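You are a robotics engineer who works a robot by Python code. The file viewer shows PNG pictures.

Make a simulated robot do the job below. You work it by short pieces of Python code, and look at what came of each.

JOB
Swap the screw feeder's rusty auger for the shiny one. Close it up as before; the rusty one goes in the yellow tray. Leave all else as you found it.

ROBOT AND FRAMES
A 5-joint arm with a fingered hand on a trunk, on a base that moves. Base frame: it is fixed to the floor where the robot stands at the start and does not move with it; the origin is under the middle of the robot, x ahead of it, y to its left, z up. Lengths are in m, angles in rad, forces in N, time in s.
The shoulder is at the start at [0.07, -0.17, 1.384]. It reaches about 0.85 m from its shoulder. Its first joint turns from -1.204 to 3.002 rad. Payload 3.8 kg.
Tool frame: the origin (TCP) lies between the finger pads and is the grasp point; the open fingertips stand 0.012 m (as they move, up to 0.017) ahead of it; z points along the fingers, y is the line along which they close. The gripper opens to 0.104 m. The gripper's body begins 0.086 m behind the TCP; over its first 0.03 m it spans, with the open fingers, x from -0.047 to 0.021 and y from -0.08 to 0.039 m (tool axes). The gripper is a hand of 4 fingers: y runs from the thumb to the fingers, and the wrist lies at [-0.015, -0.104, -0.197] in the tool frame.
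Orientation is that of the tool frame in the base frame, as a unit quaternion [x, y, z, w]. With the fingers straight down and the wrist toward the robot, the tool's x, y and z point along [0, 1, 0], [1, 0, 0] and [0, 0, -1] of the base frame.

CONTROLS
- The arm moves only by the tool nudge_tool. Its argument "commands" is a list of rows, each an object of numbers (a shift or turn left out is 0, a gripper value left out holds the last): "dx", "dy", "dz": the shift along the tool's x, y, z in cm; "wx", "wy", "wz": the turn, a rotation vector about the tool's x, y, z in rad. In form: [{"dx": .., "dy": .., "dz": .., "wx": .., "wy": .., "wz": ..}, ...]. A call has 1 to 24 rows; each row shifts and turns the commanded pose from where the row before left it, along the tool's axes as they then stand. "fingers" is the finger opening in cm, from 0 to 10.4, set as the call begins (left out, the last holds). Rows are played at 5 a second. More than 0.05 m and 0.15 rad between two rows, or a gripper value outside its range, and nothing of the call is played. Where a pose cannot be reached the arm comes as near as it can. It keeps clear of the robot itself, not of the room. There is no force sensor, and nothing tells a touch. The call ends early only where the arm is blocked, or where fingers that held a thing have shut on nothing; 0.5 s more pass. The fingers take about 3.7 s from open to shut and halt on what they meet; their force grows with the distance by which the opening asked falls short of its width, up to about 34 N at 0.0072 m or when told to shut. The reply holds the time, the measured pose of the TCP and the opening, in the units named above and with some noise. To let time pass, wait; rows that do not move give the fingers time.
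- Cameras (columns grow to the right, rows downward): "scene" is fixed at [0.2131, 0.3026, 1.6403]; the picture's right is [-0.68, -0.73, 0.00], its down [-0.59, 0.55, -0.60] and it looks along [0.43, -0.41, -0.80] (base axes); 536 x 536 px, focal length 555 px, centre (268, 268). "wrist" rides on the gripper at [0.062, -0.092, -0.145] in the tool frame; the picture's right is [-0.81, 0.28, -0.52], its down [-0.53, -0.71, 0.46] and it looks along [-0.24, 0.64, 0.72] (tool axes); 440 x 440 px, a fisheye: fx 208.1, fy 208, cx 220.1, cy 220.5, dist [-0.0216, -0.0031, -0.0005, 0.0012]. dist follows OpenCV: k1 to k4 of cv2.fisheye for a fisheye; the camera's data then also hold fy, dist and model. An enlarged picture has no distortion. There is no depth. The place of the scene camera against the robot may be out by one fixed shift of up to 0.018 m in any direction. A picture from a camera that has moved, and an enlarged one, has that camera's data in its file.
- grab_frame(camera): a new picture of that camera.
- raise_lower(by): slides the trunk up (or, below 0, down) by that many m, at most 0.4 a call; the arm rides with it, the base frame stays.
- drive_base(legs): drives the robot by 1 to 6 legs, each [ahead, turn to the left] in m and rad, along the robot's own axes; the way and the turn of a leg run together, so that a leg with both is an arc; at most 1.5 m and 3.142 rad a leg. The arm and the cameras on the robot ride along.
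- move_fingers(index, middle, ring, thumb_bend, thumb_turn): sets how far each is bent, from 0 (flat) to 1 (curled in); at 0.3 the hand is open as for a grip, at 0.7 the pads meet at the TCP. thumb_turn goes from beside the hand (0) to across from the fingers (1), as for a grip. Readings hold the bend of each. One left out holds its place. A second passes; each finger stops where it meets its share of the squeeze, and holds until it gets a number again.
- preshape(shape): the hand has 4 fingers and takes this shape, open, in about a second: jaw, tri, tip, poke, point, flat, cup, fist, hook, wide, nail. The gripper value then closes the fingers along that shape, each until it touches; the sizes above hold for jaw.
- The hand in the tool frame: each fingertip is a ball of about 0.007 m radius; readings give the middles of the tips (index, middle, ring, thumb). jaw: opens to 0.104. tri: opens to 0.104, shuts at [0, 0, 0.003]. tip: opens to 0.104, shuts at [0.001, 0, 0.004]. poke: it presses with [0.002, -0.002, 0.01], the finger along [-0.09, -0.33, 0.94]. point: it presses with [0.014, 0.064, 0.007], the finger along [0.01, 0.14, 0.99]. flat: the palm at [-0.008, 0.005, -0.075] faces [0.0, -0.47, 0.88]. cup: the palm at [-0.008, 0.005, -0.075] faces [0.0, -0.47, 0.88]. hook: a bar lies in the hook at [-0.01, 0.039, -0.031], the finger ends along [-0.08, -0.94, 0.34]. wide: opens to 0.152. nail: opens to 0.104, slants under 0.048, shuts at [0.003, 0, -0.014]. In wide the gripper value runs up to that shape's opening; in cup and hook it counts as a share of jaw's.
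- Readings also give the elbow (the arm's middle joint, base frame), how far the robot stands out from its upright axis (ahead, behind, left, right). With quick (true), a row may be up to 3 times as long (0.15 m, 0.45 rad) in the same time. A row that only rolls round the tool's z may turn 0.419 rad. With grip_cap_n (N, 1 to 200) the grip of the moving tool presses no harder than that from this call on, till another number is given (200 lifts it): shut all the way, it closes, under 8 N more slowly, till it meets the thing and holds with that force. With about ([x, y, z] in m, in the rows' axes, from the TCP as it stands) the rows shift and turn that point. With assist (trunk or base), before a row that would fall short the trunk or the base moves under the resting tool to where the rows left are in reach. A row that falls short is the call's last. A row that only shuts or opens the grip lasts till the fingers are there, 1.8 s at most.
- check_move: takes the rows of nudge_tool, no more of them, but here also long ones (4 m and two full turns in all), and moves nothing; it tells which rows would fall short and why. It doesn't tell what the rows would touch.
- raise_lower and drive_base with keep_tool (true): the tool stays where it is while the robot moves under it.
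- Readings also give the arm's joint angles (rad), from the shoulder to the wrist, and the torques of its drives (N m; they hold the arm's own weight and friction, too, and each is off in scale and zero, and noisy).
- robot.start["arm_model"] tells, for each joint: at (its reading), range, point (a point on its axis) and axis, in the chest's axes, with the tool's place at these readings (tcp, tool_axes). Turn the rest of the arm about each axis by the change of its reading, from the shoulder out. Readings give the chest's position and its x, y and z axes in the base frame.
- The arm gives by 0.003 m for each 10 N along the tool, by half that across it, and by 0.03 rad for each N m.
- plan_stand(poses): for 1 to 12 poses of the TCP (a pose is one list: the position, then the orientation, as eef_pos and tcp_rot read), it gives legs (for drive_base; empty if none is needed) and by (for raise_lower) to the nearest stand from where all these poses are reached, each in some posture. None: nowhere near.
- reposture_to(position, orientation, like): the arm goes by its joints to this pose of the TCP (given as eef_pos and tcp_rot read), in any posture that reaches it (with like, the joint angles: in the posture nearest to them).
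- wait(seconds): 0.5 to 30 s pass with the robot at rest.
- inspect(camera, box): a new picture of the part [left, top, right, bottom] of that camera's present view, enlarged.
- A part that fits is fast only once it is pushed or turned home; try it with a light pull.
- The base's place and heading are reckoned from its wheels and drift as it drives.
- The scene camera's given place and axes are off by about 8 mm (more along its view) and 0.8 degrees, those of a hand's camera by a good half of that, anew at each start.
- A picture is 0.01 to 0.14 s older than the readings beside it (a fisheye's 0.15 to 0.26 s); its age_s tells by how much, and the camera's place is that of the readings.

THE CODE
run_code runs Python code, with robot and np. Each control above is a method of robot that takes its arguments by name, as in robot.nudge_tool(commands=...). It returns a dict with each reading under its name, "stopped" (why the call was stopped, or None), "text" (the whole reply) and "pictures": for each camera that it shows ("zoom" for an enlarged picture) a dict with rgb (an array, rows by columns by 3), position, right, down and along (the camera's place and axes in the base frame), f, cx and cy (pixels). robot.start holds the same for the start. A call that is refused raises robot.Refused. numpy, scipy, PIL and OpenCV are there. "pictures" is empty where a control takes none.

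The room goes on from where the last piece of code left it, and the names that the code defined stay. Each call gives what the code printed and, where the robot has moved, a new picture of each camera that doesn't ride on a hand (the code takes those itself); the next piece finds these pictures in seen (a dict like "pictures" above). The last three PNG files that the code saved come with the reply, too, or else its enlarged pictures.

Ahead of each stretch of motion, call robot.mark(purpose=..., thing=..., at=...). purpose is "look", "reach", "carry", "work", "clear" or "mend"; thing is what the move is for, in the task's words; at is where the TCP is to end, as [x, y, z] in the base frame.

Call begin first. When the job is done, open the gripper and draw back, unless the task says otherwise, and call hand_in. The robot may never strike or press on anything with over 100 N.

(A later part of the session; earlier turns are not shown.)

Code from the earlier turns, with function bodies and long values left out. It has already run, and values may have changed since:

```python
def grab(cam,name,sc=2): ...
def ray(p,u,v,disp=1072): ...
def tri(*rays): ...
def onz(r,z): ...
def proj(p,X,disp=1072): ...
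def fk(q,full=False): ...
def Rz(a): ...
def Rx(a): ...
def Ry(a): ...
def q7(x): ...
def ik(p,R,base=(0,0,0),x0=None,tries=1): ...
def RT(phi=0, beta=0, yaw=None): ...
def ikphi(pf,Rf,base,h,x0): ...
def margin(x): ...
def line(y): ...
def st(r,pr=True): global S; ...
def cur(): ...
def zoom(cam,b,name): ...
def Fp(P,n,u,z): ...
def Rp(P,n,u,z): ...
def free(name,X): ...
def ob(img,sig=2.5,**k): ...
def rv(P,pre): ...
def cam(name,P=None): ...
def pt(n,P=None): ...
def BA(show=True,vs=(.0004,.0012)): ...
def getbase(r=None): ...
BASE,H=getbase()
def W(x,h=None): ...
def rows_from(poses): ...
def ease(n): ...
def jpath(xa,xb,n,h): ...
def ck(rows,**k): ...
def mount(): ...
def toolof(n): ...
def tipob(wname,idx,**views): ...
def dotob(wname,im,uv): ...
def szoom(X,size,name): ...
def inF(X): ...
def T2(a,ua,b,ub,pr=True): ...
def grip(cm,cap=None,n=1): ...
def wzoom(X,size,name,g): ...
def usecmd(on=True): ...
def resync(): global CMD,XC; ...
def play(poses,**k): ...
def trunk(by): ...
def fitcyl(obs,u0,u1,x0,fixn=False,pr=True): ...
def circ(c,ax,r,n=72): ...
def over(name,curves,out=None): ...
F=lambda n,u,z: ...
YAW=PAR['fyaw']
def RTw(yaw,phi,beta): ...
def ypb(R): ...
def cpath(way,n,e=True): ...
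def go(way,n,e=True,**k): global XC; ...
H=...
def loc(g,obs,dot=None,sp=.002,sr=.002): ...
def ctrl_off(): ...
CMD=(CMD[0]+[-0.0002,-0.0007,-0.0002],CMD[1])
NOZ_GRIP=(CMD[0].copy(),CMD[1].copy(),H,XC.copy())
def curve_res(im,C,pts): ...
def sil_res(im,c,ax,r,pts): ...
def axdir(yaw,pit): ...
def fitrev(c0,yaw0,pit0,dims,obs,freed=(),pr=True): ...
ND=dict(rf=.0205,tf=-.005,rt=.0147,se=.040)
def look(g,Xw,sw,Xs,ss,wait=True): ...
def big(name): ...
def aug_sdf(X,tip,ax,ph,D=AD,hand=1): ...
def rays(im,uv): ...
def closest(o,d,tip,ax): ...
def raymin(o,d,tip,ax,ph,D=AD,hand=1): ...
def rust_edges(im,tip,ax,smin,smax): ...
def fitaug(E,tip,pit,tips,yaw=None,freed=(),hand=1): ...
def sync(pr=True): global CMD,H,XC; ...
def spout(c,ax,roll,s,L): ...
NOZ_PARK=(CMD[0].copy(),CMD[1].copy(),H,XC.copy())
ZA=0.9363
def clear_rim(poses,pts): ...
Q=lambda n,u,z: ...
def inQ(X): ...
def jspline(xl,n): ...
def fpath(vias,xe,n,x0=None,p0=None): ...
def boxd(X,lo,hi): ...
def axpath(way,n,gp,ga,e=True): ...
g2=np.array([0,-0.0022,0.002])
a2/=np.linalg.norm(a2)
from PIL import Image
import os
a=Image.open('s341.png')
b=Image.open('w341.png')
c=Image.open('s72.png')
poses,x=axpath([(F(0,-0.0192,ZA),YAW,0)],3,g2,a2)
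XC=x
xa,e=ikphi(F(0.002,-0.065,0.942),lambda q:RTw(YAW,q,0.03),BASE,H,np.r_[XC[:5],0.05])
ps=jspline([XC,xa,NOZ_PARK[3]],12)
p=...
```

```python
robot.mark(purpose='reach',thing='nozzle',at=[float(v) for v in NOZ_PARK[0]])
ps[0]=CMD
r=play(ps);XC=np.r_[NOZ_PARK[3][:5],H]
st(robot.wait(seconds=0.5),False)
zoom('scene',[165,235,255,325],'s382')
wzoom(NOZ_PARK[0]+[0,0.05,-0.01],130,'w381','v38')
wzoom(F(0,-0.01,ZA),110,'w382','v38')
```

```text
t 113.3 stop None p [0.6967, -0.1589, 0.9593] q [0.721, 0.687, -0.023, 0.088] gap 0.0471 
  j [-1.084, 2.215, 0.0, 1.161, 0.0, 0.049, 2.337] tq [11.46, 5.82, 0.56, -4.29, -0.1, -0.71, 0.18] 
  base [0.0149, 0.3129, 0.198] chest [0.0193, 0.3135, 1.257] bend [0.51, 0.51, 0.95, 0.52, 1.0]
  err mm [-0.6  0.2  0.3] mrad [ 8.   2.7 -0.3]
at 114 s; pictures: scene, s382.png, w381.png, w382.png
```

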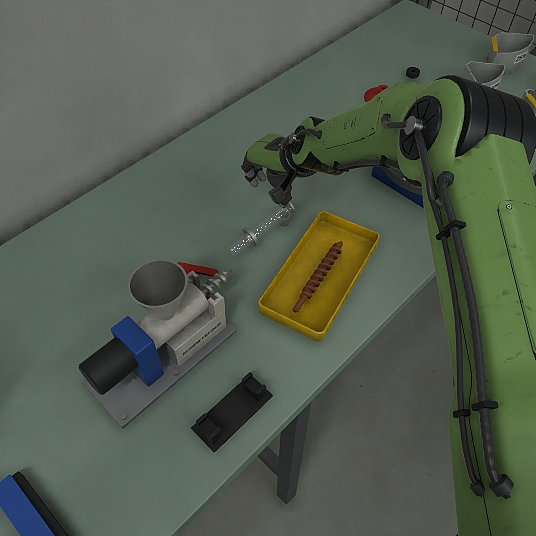

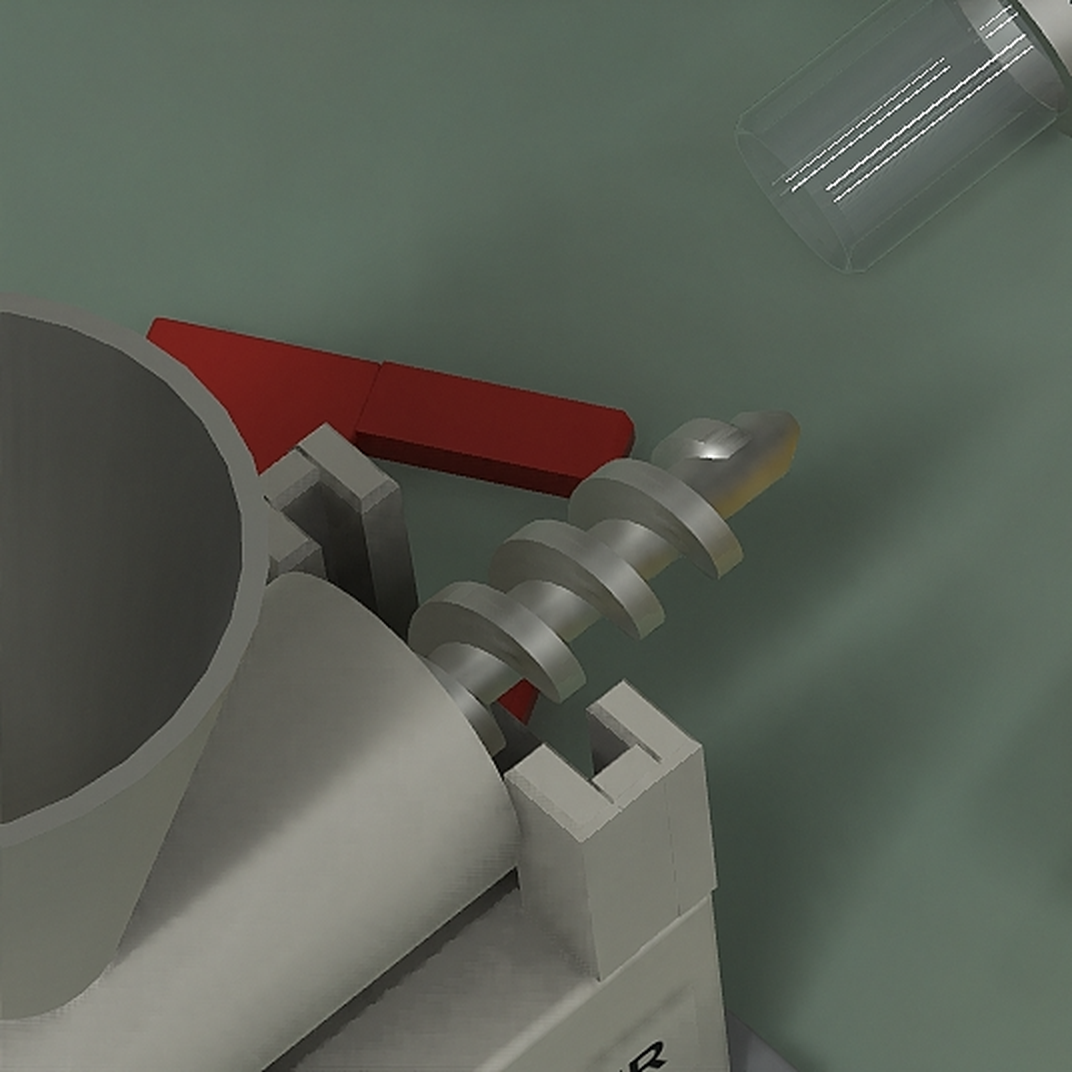

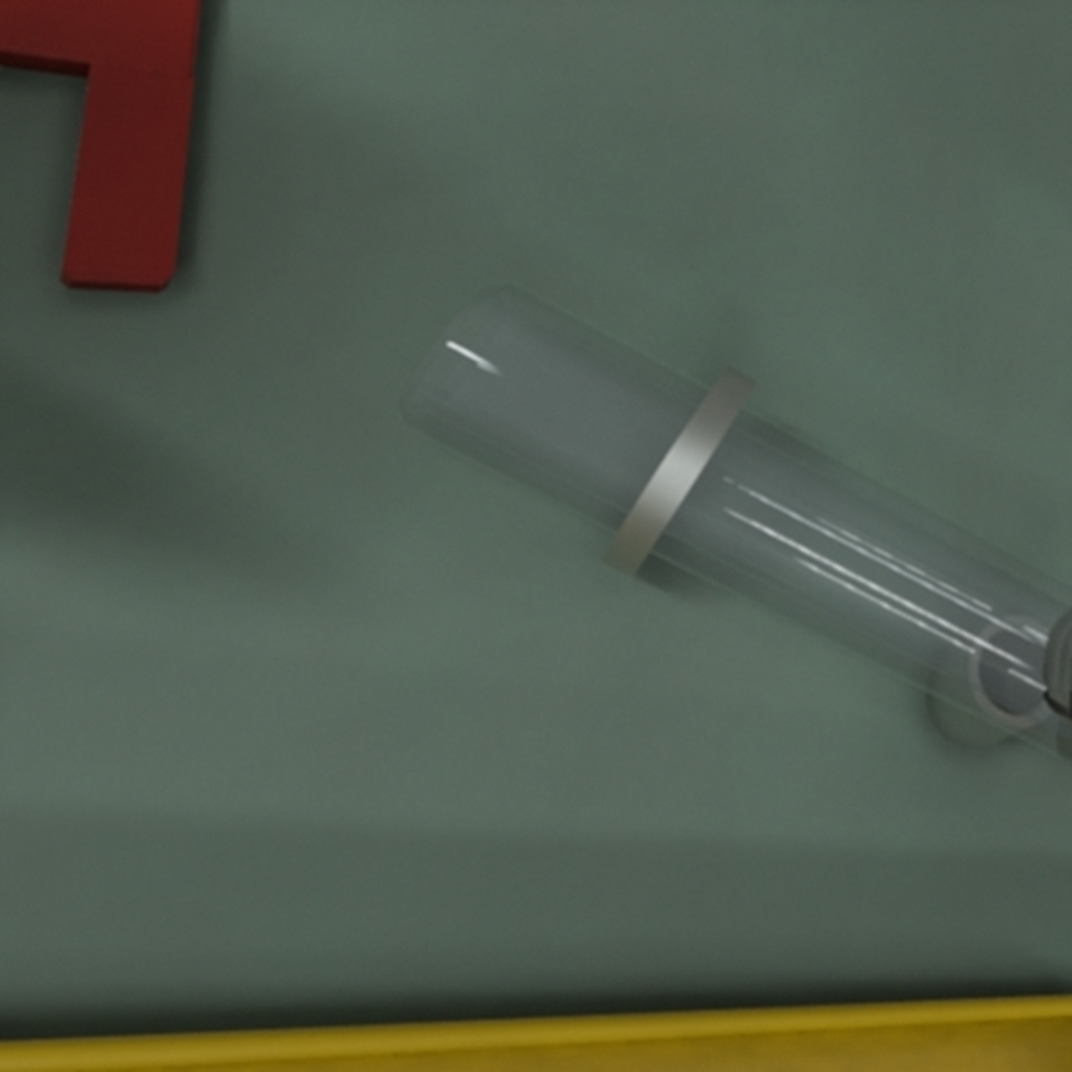

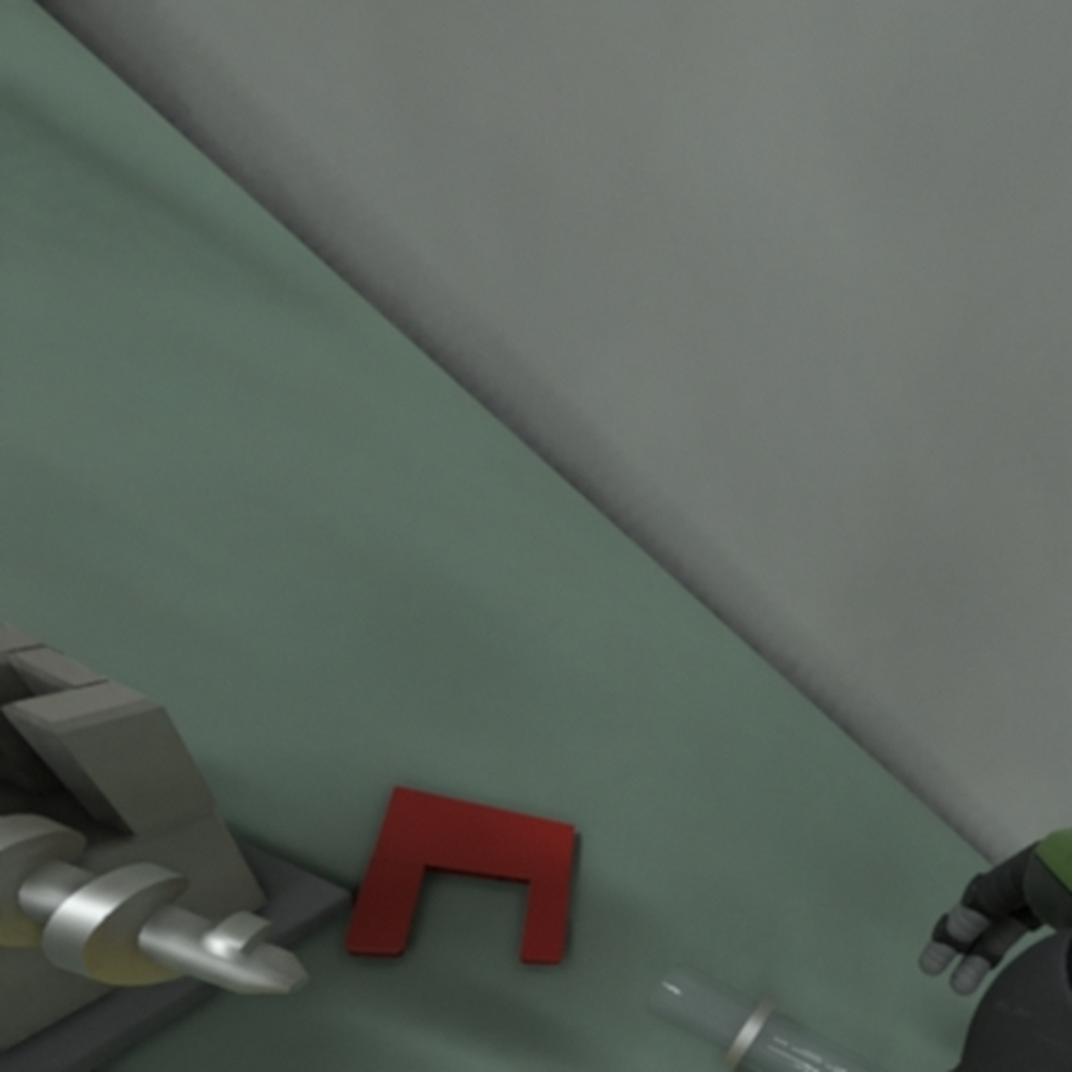

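```python
szoom(NOZ_PARK[0]+[0,0.025,-0.01],90,'s381')
def nozc(c,ax,roll=0):
    cs=[circ(c,ax,ND['rf']),circ(c+ND['tf']*ax,ax,ND['rf']),circ(c+0.039*ax,ax,ND['rt']),circ(c-0.097*ax,ax,ND['rt'])]
    e,d=spout(c,ax,roll,-0.081,0.0365);cs.append(circ(e,d,0.0103));return cs
p,R=NOZ_PARK[:2];c=p+R@[0.0508,-0.0015,0.002];ax=axdir(-0.075,-0.195)
print(c,T2('s382',(793,423),'w382',(297,978)))
over('s381',nozc(c,ax));over('w381',nozc(c,ax))
```

```text
[ 0.6306 -0.009   0.935 ] F [  1.3 -47.9 935. ] [0.0016, 0.0016]
[ 0.6988 -0.1093  0.873 ] [ 0.6306 -0.009   0.935 ]
at 114 s; pictures: s381.png, s381_o.png, w381_o.png
```

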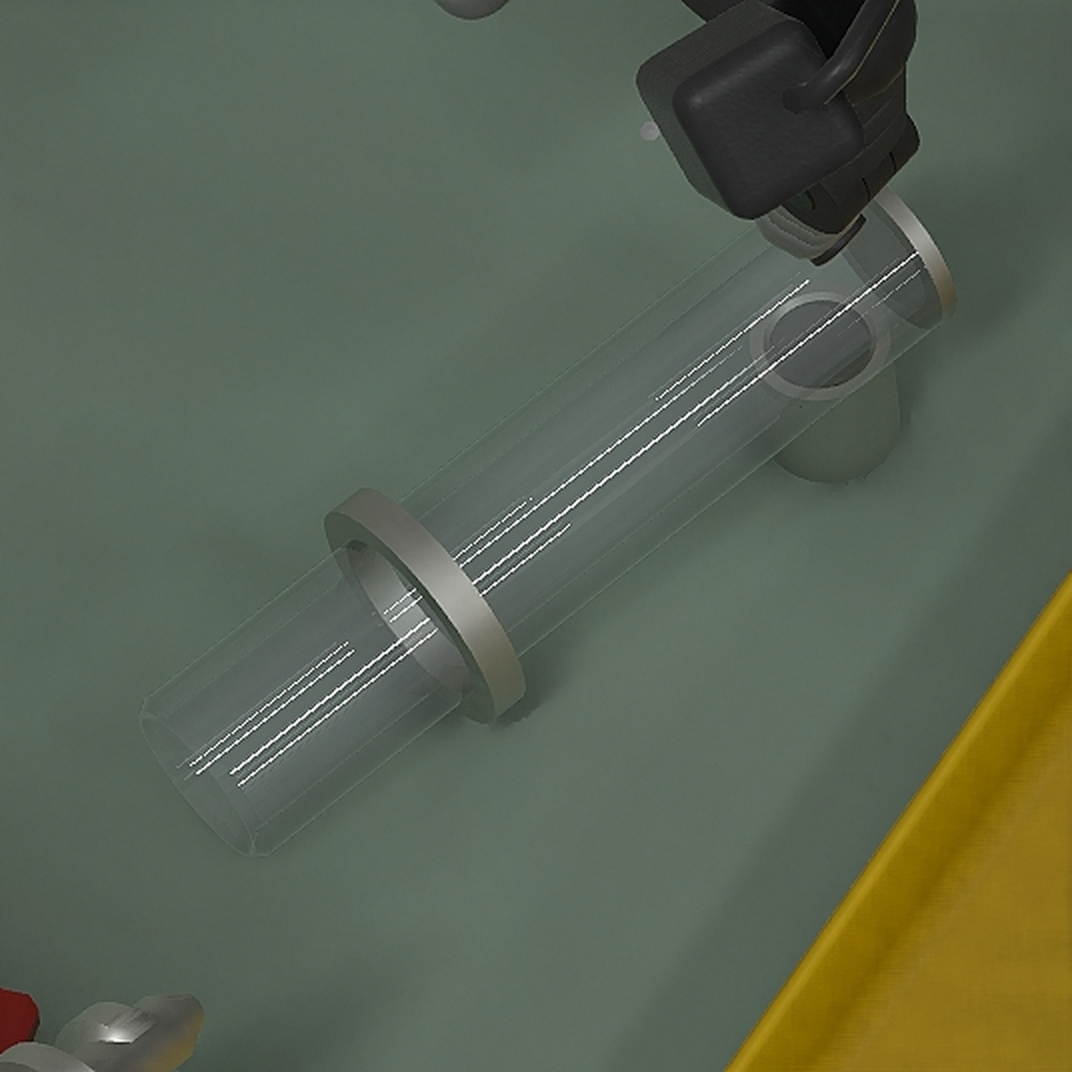

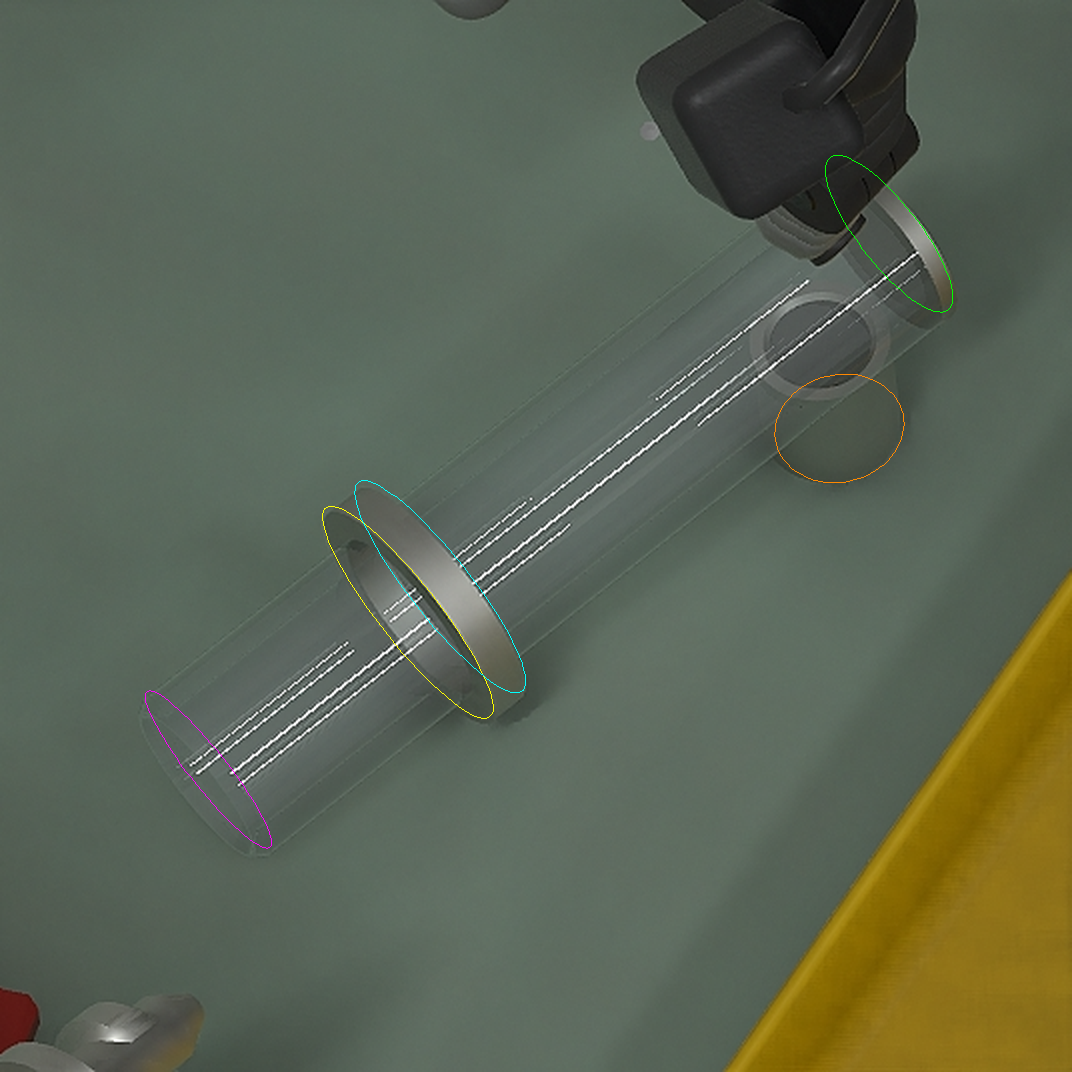

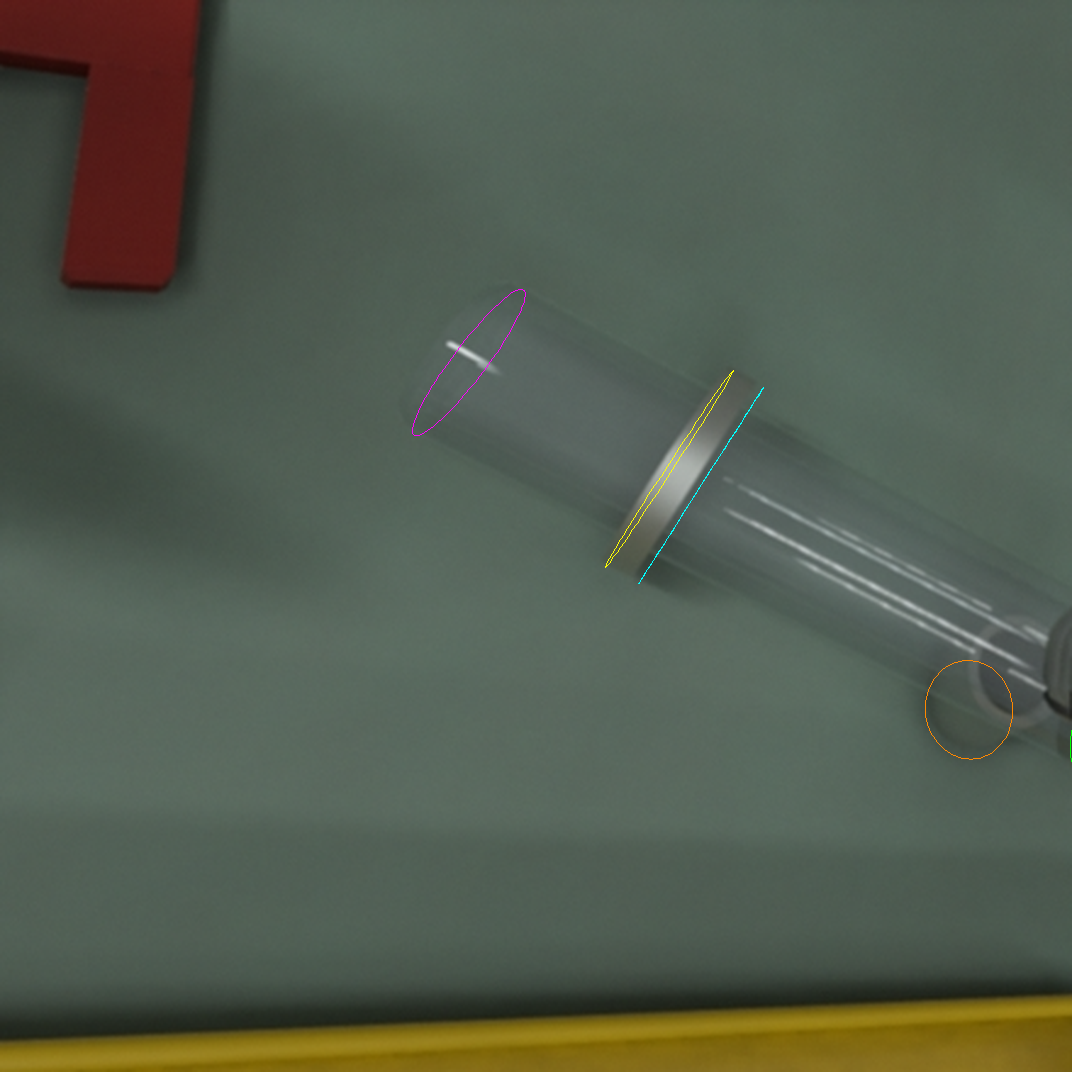

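```python
sync()
print(CMD[0])
trunk(0.8822-CMD[0][2]); sync()
look(39,CMD[0]+[0,0.035,-0.005],150,CMD[0]+[0,0.025,-0.01],90)
```

```text
sync dp [ 0.4 -0.1 -0.3] dr [0.6 0.7 1.1] H model 1.256 H 1.2569 chest 1.257 [-0.709, 0.231] res 0.0006
[ 0.6977 -0.1591  0.9587]
t 115.2 stop None p [0.6971, -0.1601, 0.8834] q [0.721, 0.687, -0.023, 0.089] gap 0.0471 
  j [-1.082, 2.215, 0.0, 1.162, 0.0, 0.045, 2.337] tq [11.64, 5.84, 0.28, -3.79, -0.14, -0.77, 0.15] 
  base [0.0149, 0.3129, 0.198] chest [0.019, 0.3134, 1.1807] bend [0.51, 0.51, 0.95, 0.52, 1.0]
  H 1.1804 [-0.633, 0.307] err mm [-0.6 -1.   1.2] mrad [ 6.   0.6 -1.3]
sync dp [-0.2 -0.4  0.8] dr [ 0.6 -0.5  0.6] H model 1.1798 H 1.1804 chest 1.1807 [-0.633, 0.307] res 0.0006
gap 0.0471 [[0.0088, 0.0304, 0.0034], [-0.0092, 0.0317, 0.0044], [-0.0255, -0.0073, -0.055], [0.0003, -0.0325, 0.0029]]
at 116 s; pictures: scene, w391.png, s391.png
```

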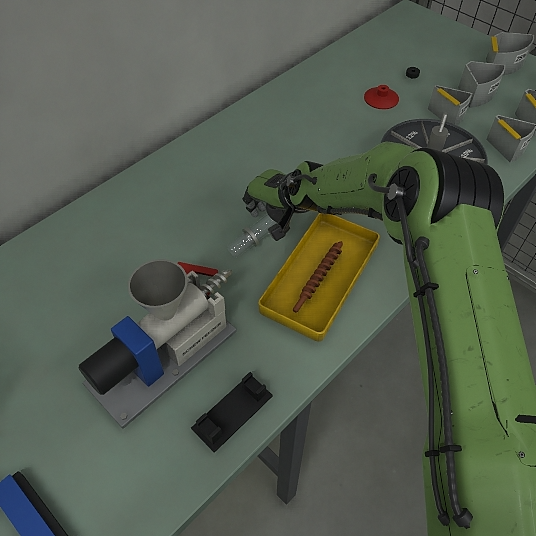

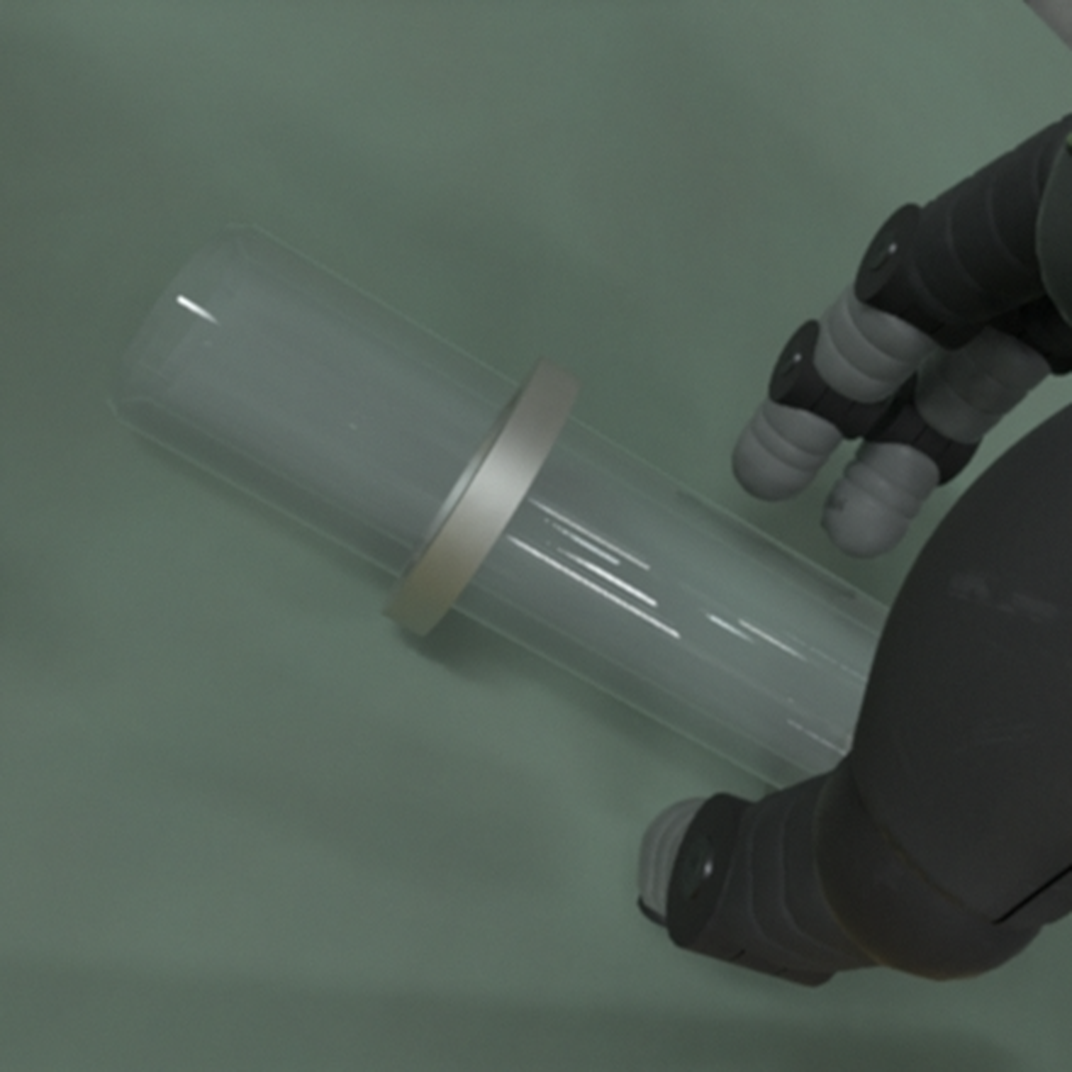

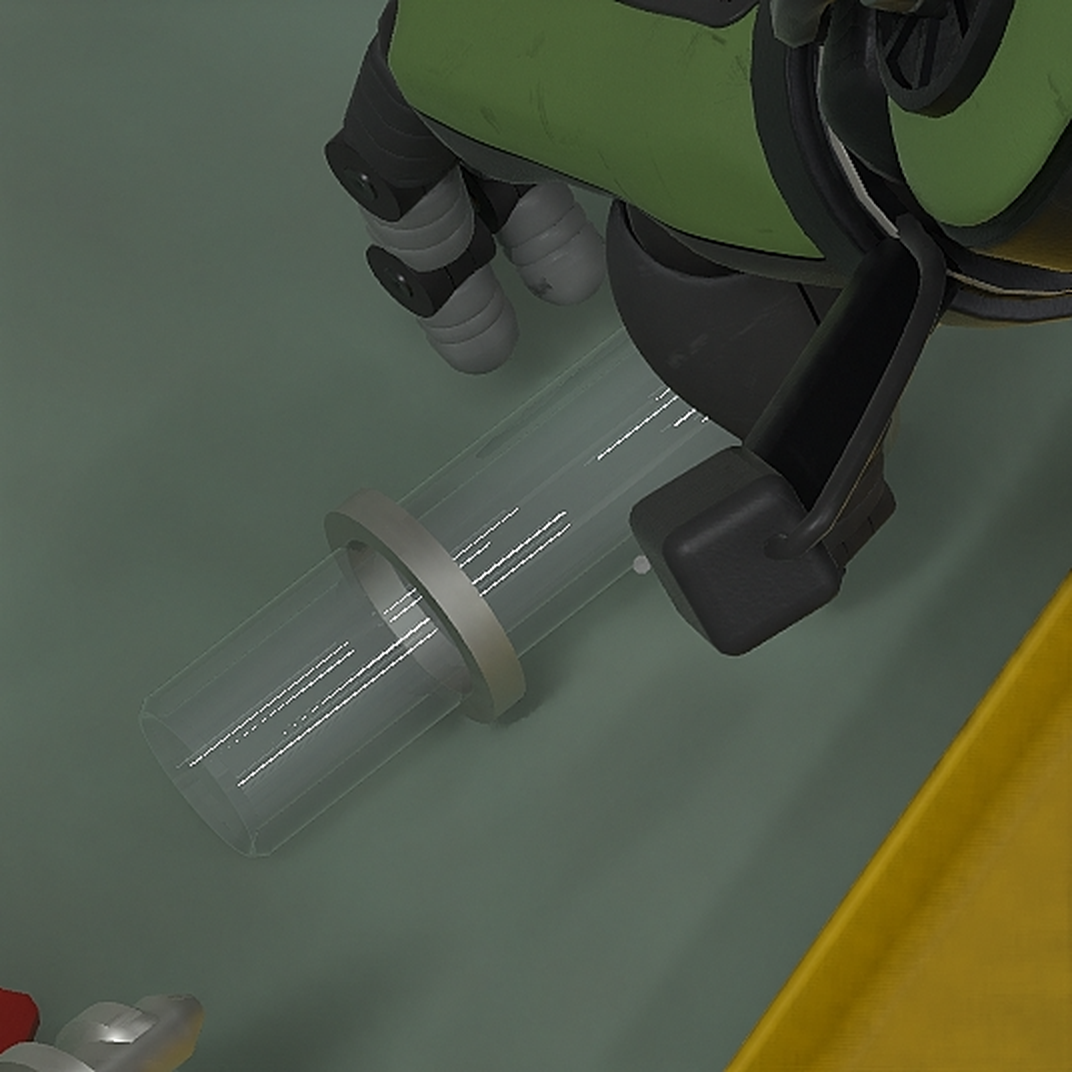

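```python
grip(0,12)
look(40,CMD[0]+[0,0.035,-0.005],150,CMD[0]+[0,0.025,-0.01],90)
for u in [-0.155,-0.14,-0.1,-0.07,-0.05,-0.031]:
    x,e=ik(F(0.002,u,ZA),RT(0.1,0.036),BASE,NOZ_GRIP[3]);print(u,x,e)
```

```text
t 117.4 stop None p [0.6973, -0.1604, 0.8817] q [0.721, 0.687, -0.023, 0.089] gap 0.0235 
  j [-1.086, 2.217, 0.0, 1.162, 0.0, 0.045, 2.337] tq [11.84, 6.13, 0.41, -4.32, -0.1, -0.78, 0.14] 
  base [0.0149, 0.3129, 0.198] chest [0.0193, 0.3131, 1.1807] bend [0.61, 0.61, 0.99, 0.61, 1.0]
  tips [[0.0092, 0.0187, 0.0035], [-0.0085, 0.0187, 0.004], [-0.0244, -0.0068, -0.0608], [-0.0001, -0.0207, 0.0036]]
  err mm [-0.1 -0.9 -1.3] mrad [ 5.5  1.1 -1.9]
gap 0.0234 [[0.0092, 0.0187, 0.0035], [-0.0085, 0.0187, 0.004], [-0.0247, -0.0066, -0.0646], [-0.0001, -0.0207, 0.0036]]
-0.155 [-0.8661  1.978   1.431   0.0449  2.1274  1.2498] 4.3788986324042515e-12
-0.14 [-0.868   1.9956  1.4779 -0.0028  2.145   1.2519] 1.707940117778298e-13
-0.1 [-0.8745  2.0559  1.5938 -0.1216  2.2057  1.2536] 5.892687882541002e-10
-0.07 [-0.8813  2.1147  1.6722 -0.2033  2.2648  1.2521] 3.9331427316521607e-13
-0.05 [-0.887   2.1606  1.72   -0.2542  2.3109  1.2502] 4.126264794789197e-09
-0.031 [-0.8933  2.2091  1.762  -0.2998  2.3597  1.2481] 4.232631448091896e-12
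at 118 s; pictures: scene, w401.png, s401.png
```

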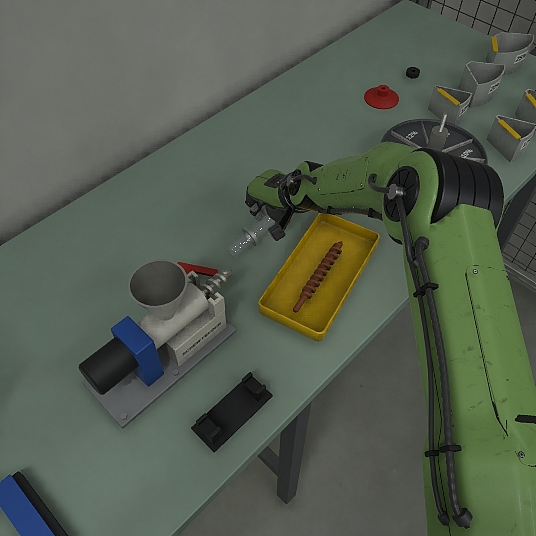

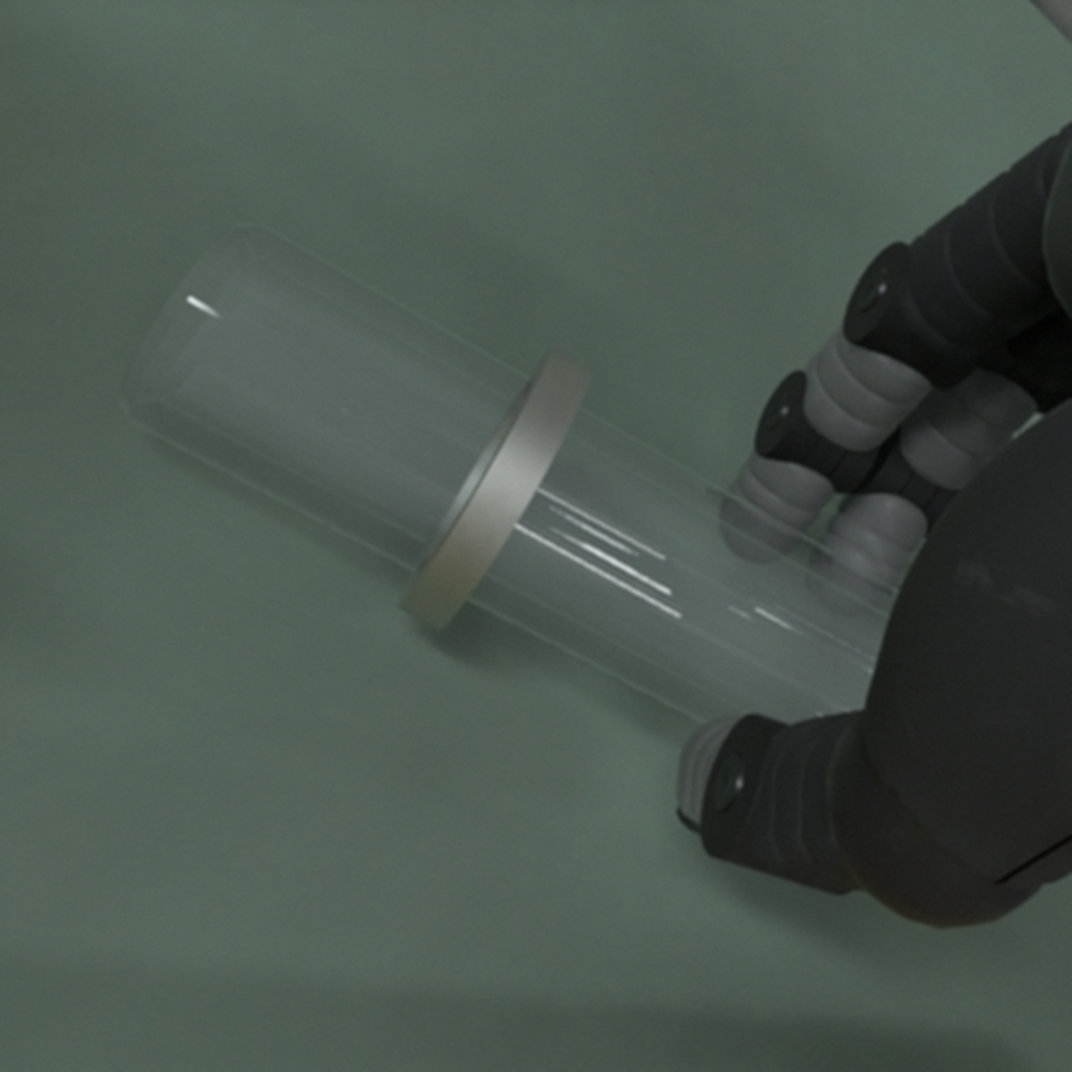

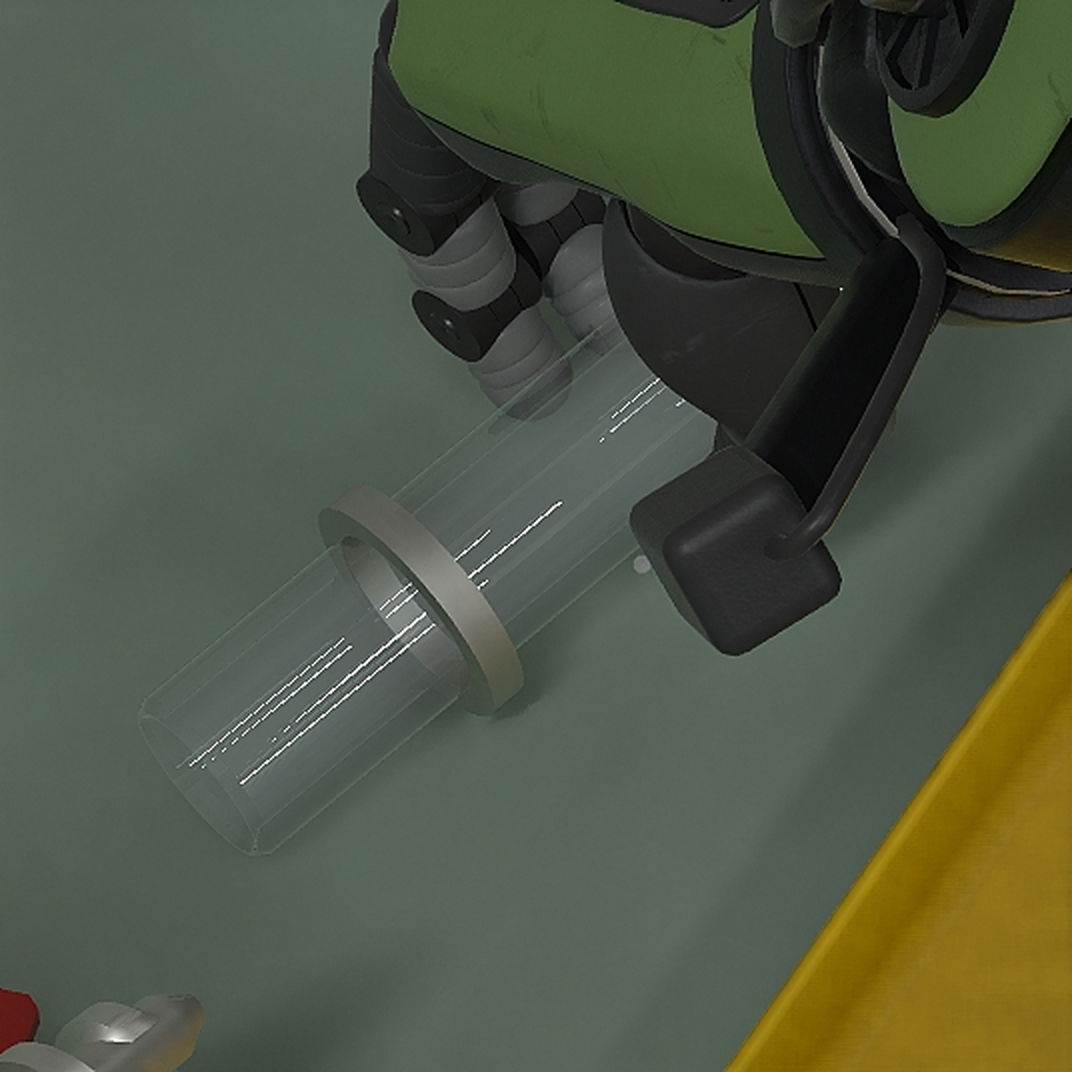

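```python
robot.mark(purpose='carry',thing='nozzle',at=[float(v) for v in F(0.002,-0.031,ZA)])
trunk(1.250-H); sync()
gN=np.array([0,-0.001,0.0005]);aN=np.array([1,0,0.036]);aN/=np.linalg.norm(aN)
poses,x=axpath([(F(0,-0.149,ZA),YAW,0)],10,gN,aN)
for p,R in poses: print((inF(p+R@(gN+0.093*aN))*1e3).round(0))
play(poses);XC=x
st(robot.wait(seconds=0.5),False)
szoom(F(0,-0.065,ZA),100,'s411');wzoom(F(0,-0.085,ZA),130,'w411','v41');wzoom(F(0,-0.025,ZA),110,'w412','v41')
```

```text
t 119.3 stop None p [0.6973, -0.1612, 0.9514] q [0.721, 0.687, -0.024, 0.09] gap 0.0234 
  j [-1.086, 2.217, 0.0, 1.162, 0.0, 0.045, 2.332] tq [12.76, 5.51, 0.36, -4.16, -0.1, -0.69, 0.11] 
  base [0.0149, 0.3129, 0.198] chest [0.0198, 0.3128, 1.2508] bend [0.61, 0.61, 1.0, 0.61, 1.0]
  H 1.25 [-0.702, 0.238] err mm [-0.1 -1.7 -1.2] mrad [ 2.6  1.2 -2. ]
sync dp [-0.  0.  0.] dr [ 0.2 -0.   0.1] H model 1.2494 H 1.25 chest 1.2508 [-0.702, 0.238] res 0.0007
phi [0.1  0.09 0.09 0.09 0.08 0.08 0.09 0.09 0.1  0.11 0.12] margin 0.31
[  71. -110.  934.]
[  67. -107.  934.]
[  61. -102.  934.]
[ 53. -96. 934.]
[ 45. -89. 935.]
[ 35. -82. 935.]
[ 26. -75. 935.]
[ 17. -69. 936.]
[ 10. -63. 936.]
[  4. -59. 936.]
[  0. -56. 936.]
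t 121.7 stop None p [0.6327, -0.1096, 0.9381] q [0.694, 0.717, 0.056, 0.03] gap 0.0231 
  j [-0.843, 1.958, 0.0, 1.473, 0.0, 0.0, 2.105] tq [9.37, 8.91, 0.29, -2.57, -0.15, -0.34, 0.14] 
  base [0.0149, 0.3129, 0.198] chest [0.0195, 0.3131, 1.2508] bend [0.61, 0.61, 1.0, 0.61, 1.0]
  err mm [-0.6  0.4  1.2] mrad [-0.9 -3.   0.1]
at 122 s; pictures: scene, s411.png, w411.png, w412.png
```

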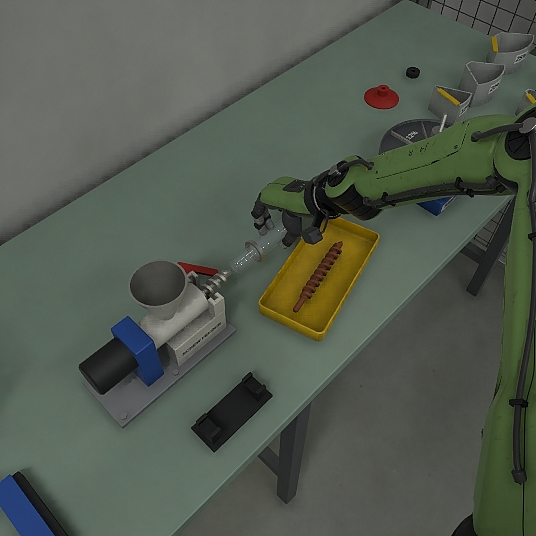

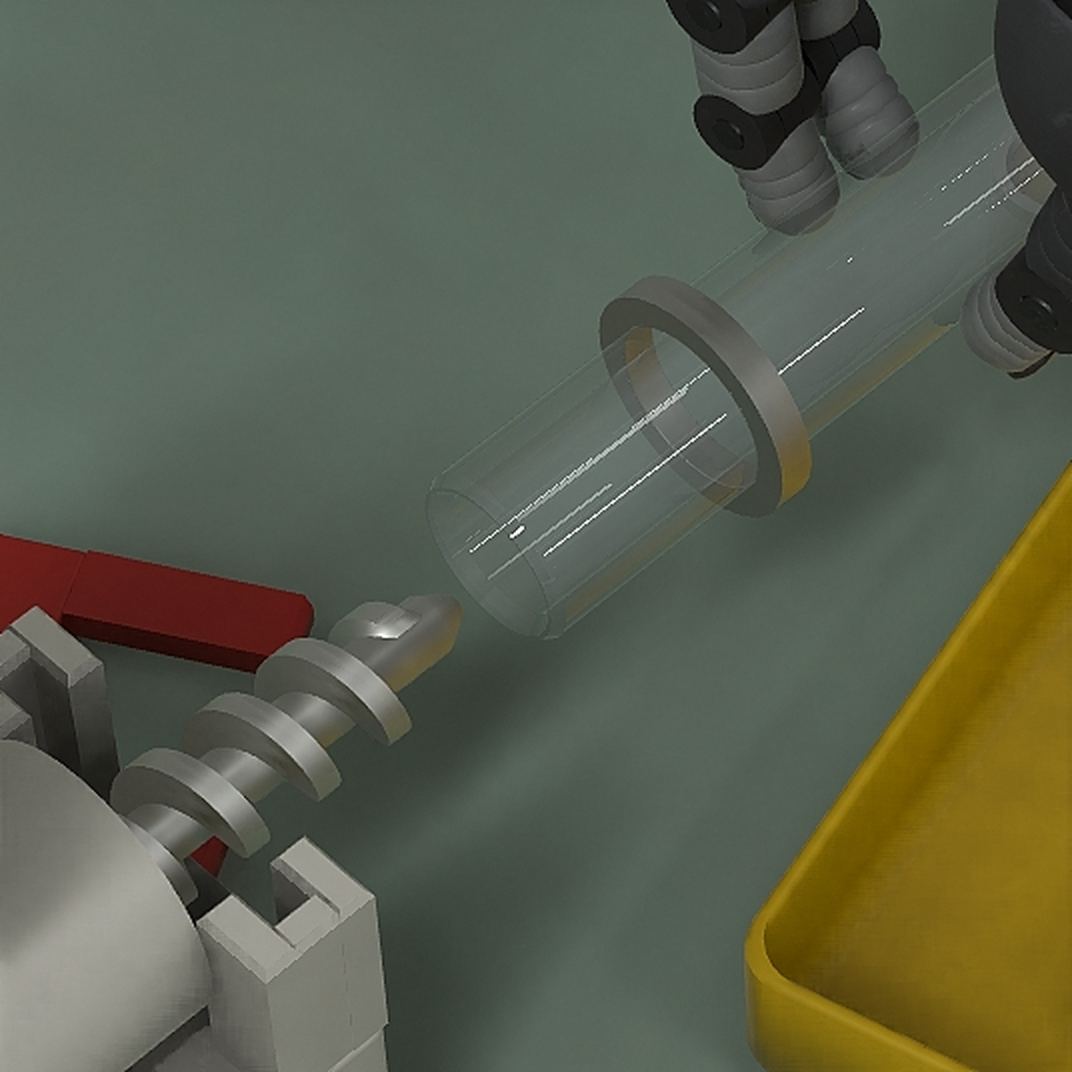

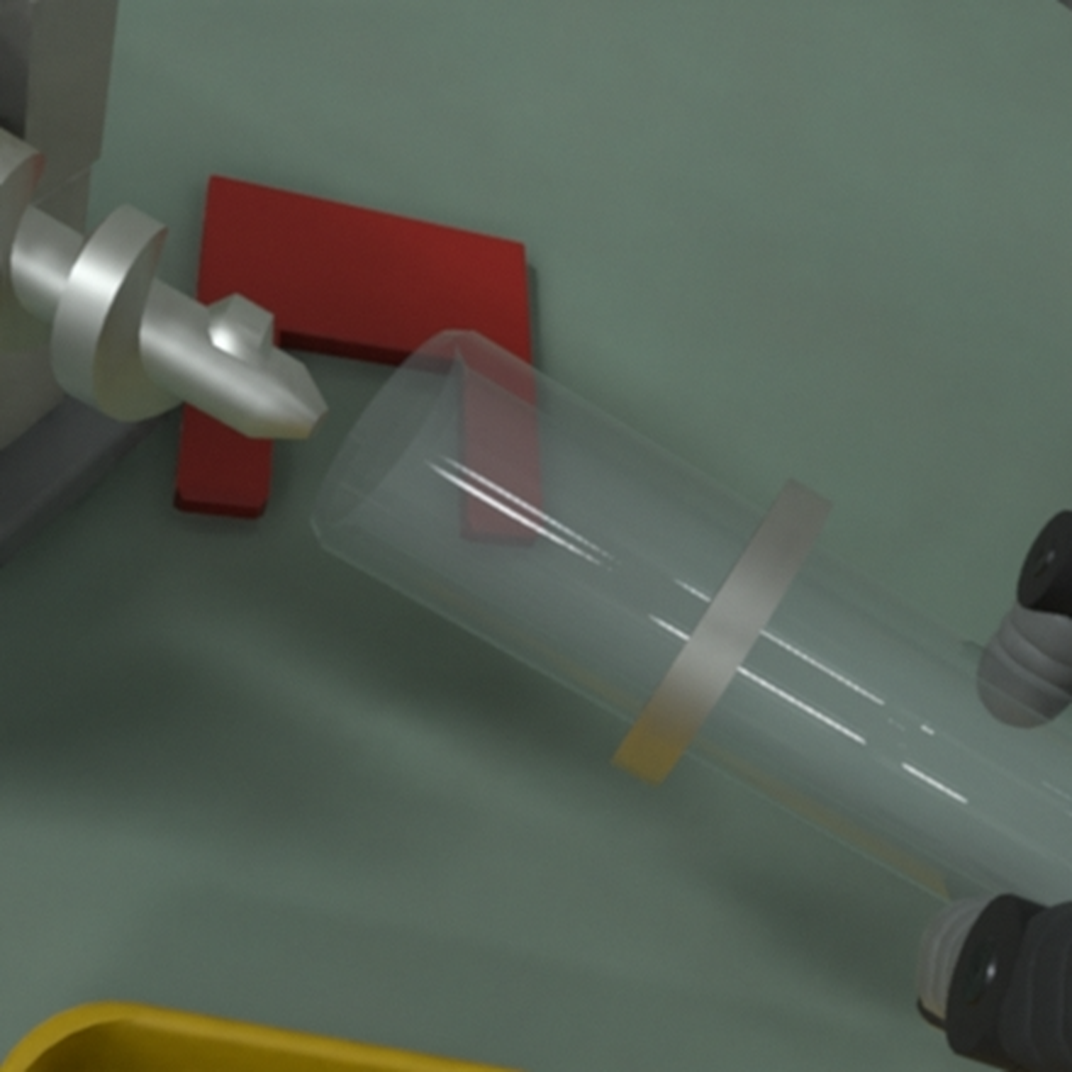

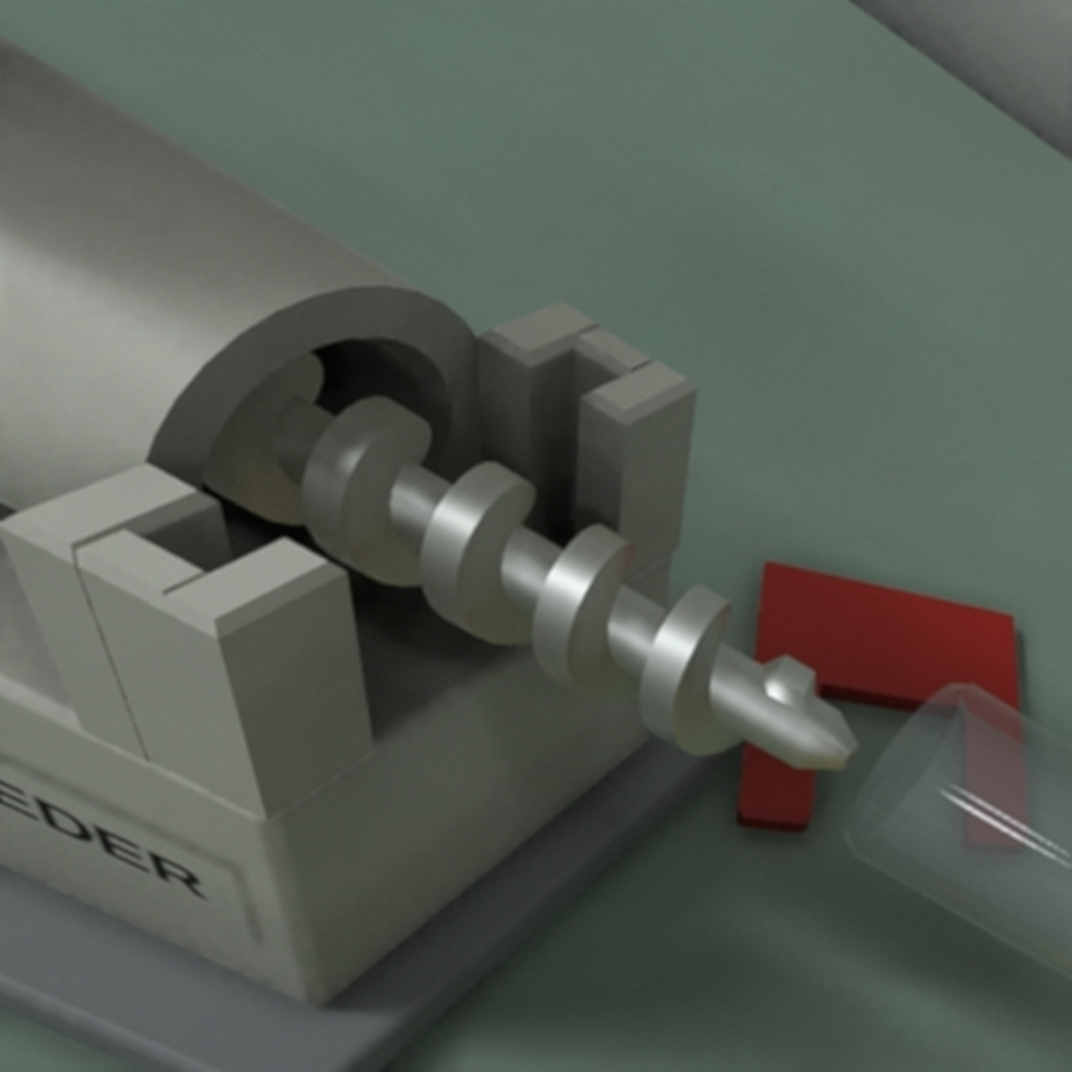

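```python
names=['o_nof','o_nob','o_nif','o_nib','o_fof','o_fif','o_fob','o_nof0']
usecmd()
for n in names: print(n,proj(cam('w412'),pt(n))[0].round(0),(inF(pt(n))*1e3).round(1))
szoom(CMD[0]+CMD[1]@[0.02,-0.04,-0.05],90,'s412')
p,R=CMD;c=p+R@(gN+0.0508*aN);ax=R@aN
over('s411',nozc(c,ax));over('w411',nozc(c,ax))
```

```text
o_nof [210. 633.] [-35.9   0.  947. ]
o_nob [ -8. 520.] [-35.9  20.1 947. ]
o_nif [338. 567.] [-21.6  -0.  947. ]
o_nib [145. 461.] [-21.6  20.1 947. ]
o_fof [692. 384.] [ 35.9  -0.  947. ]
o_fif [622. 420.] [ 21.6   0.  947. ]
o_fob [558. 300.] [ 35.9  20.1 947. ]
o_nof0 [261. 817.] [-35.9   0.  913.5]
at 122 s; pictures: s412.png, s411_o.png, w411_o.png
```

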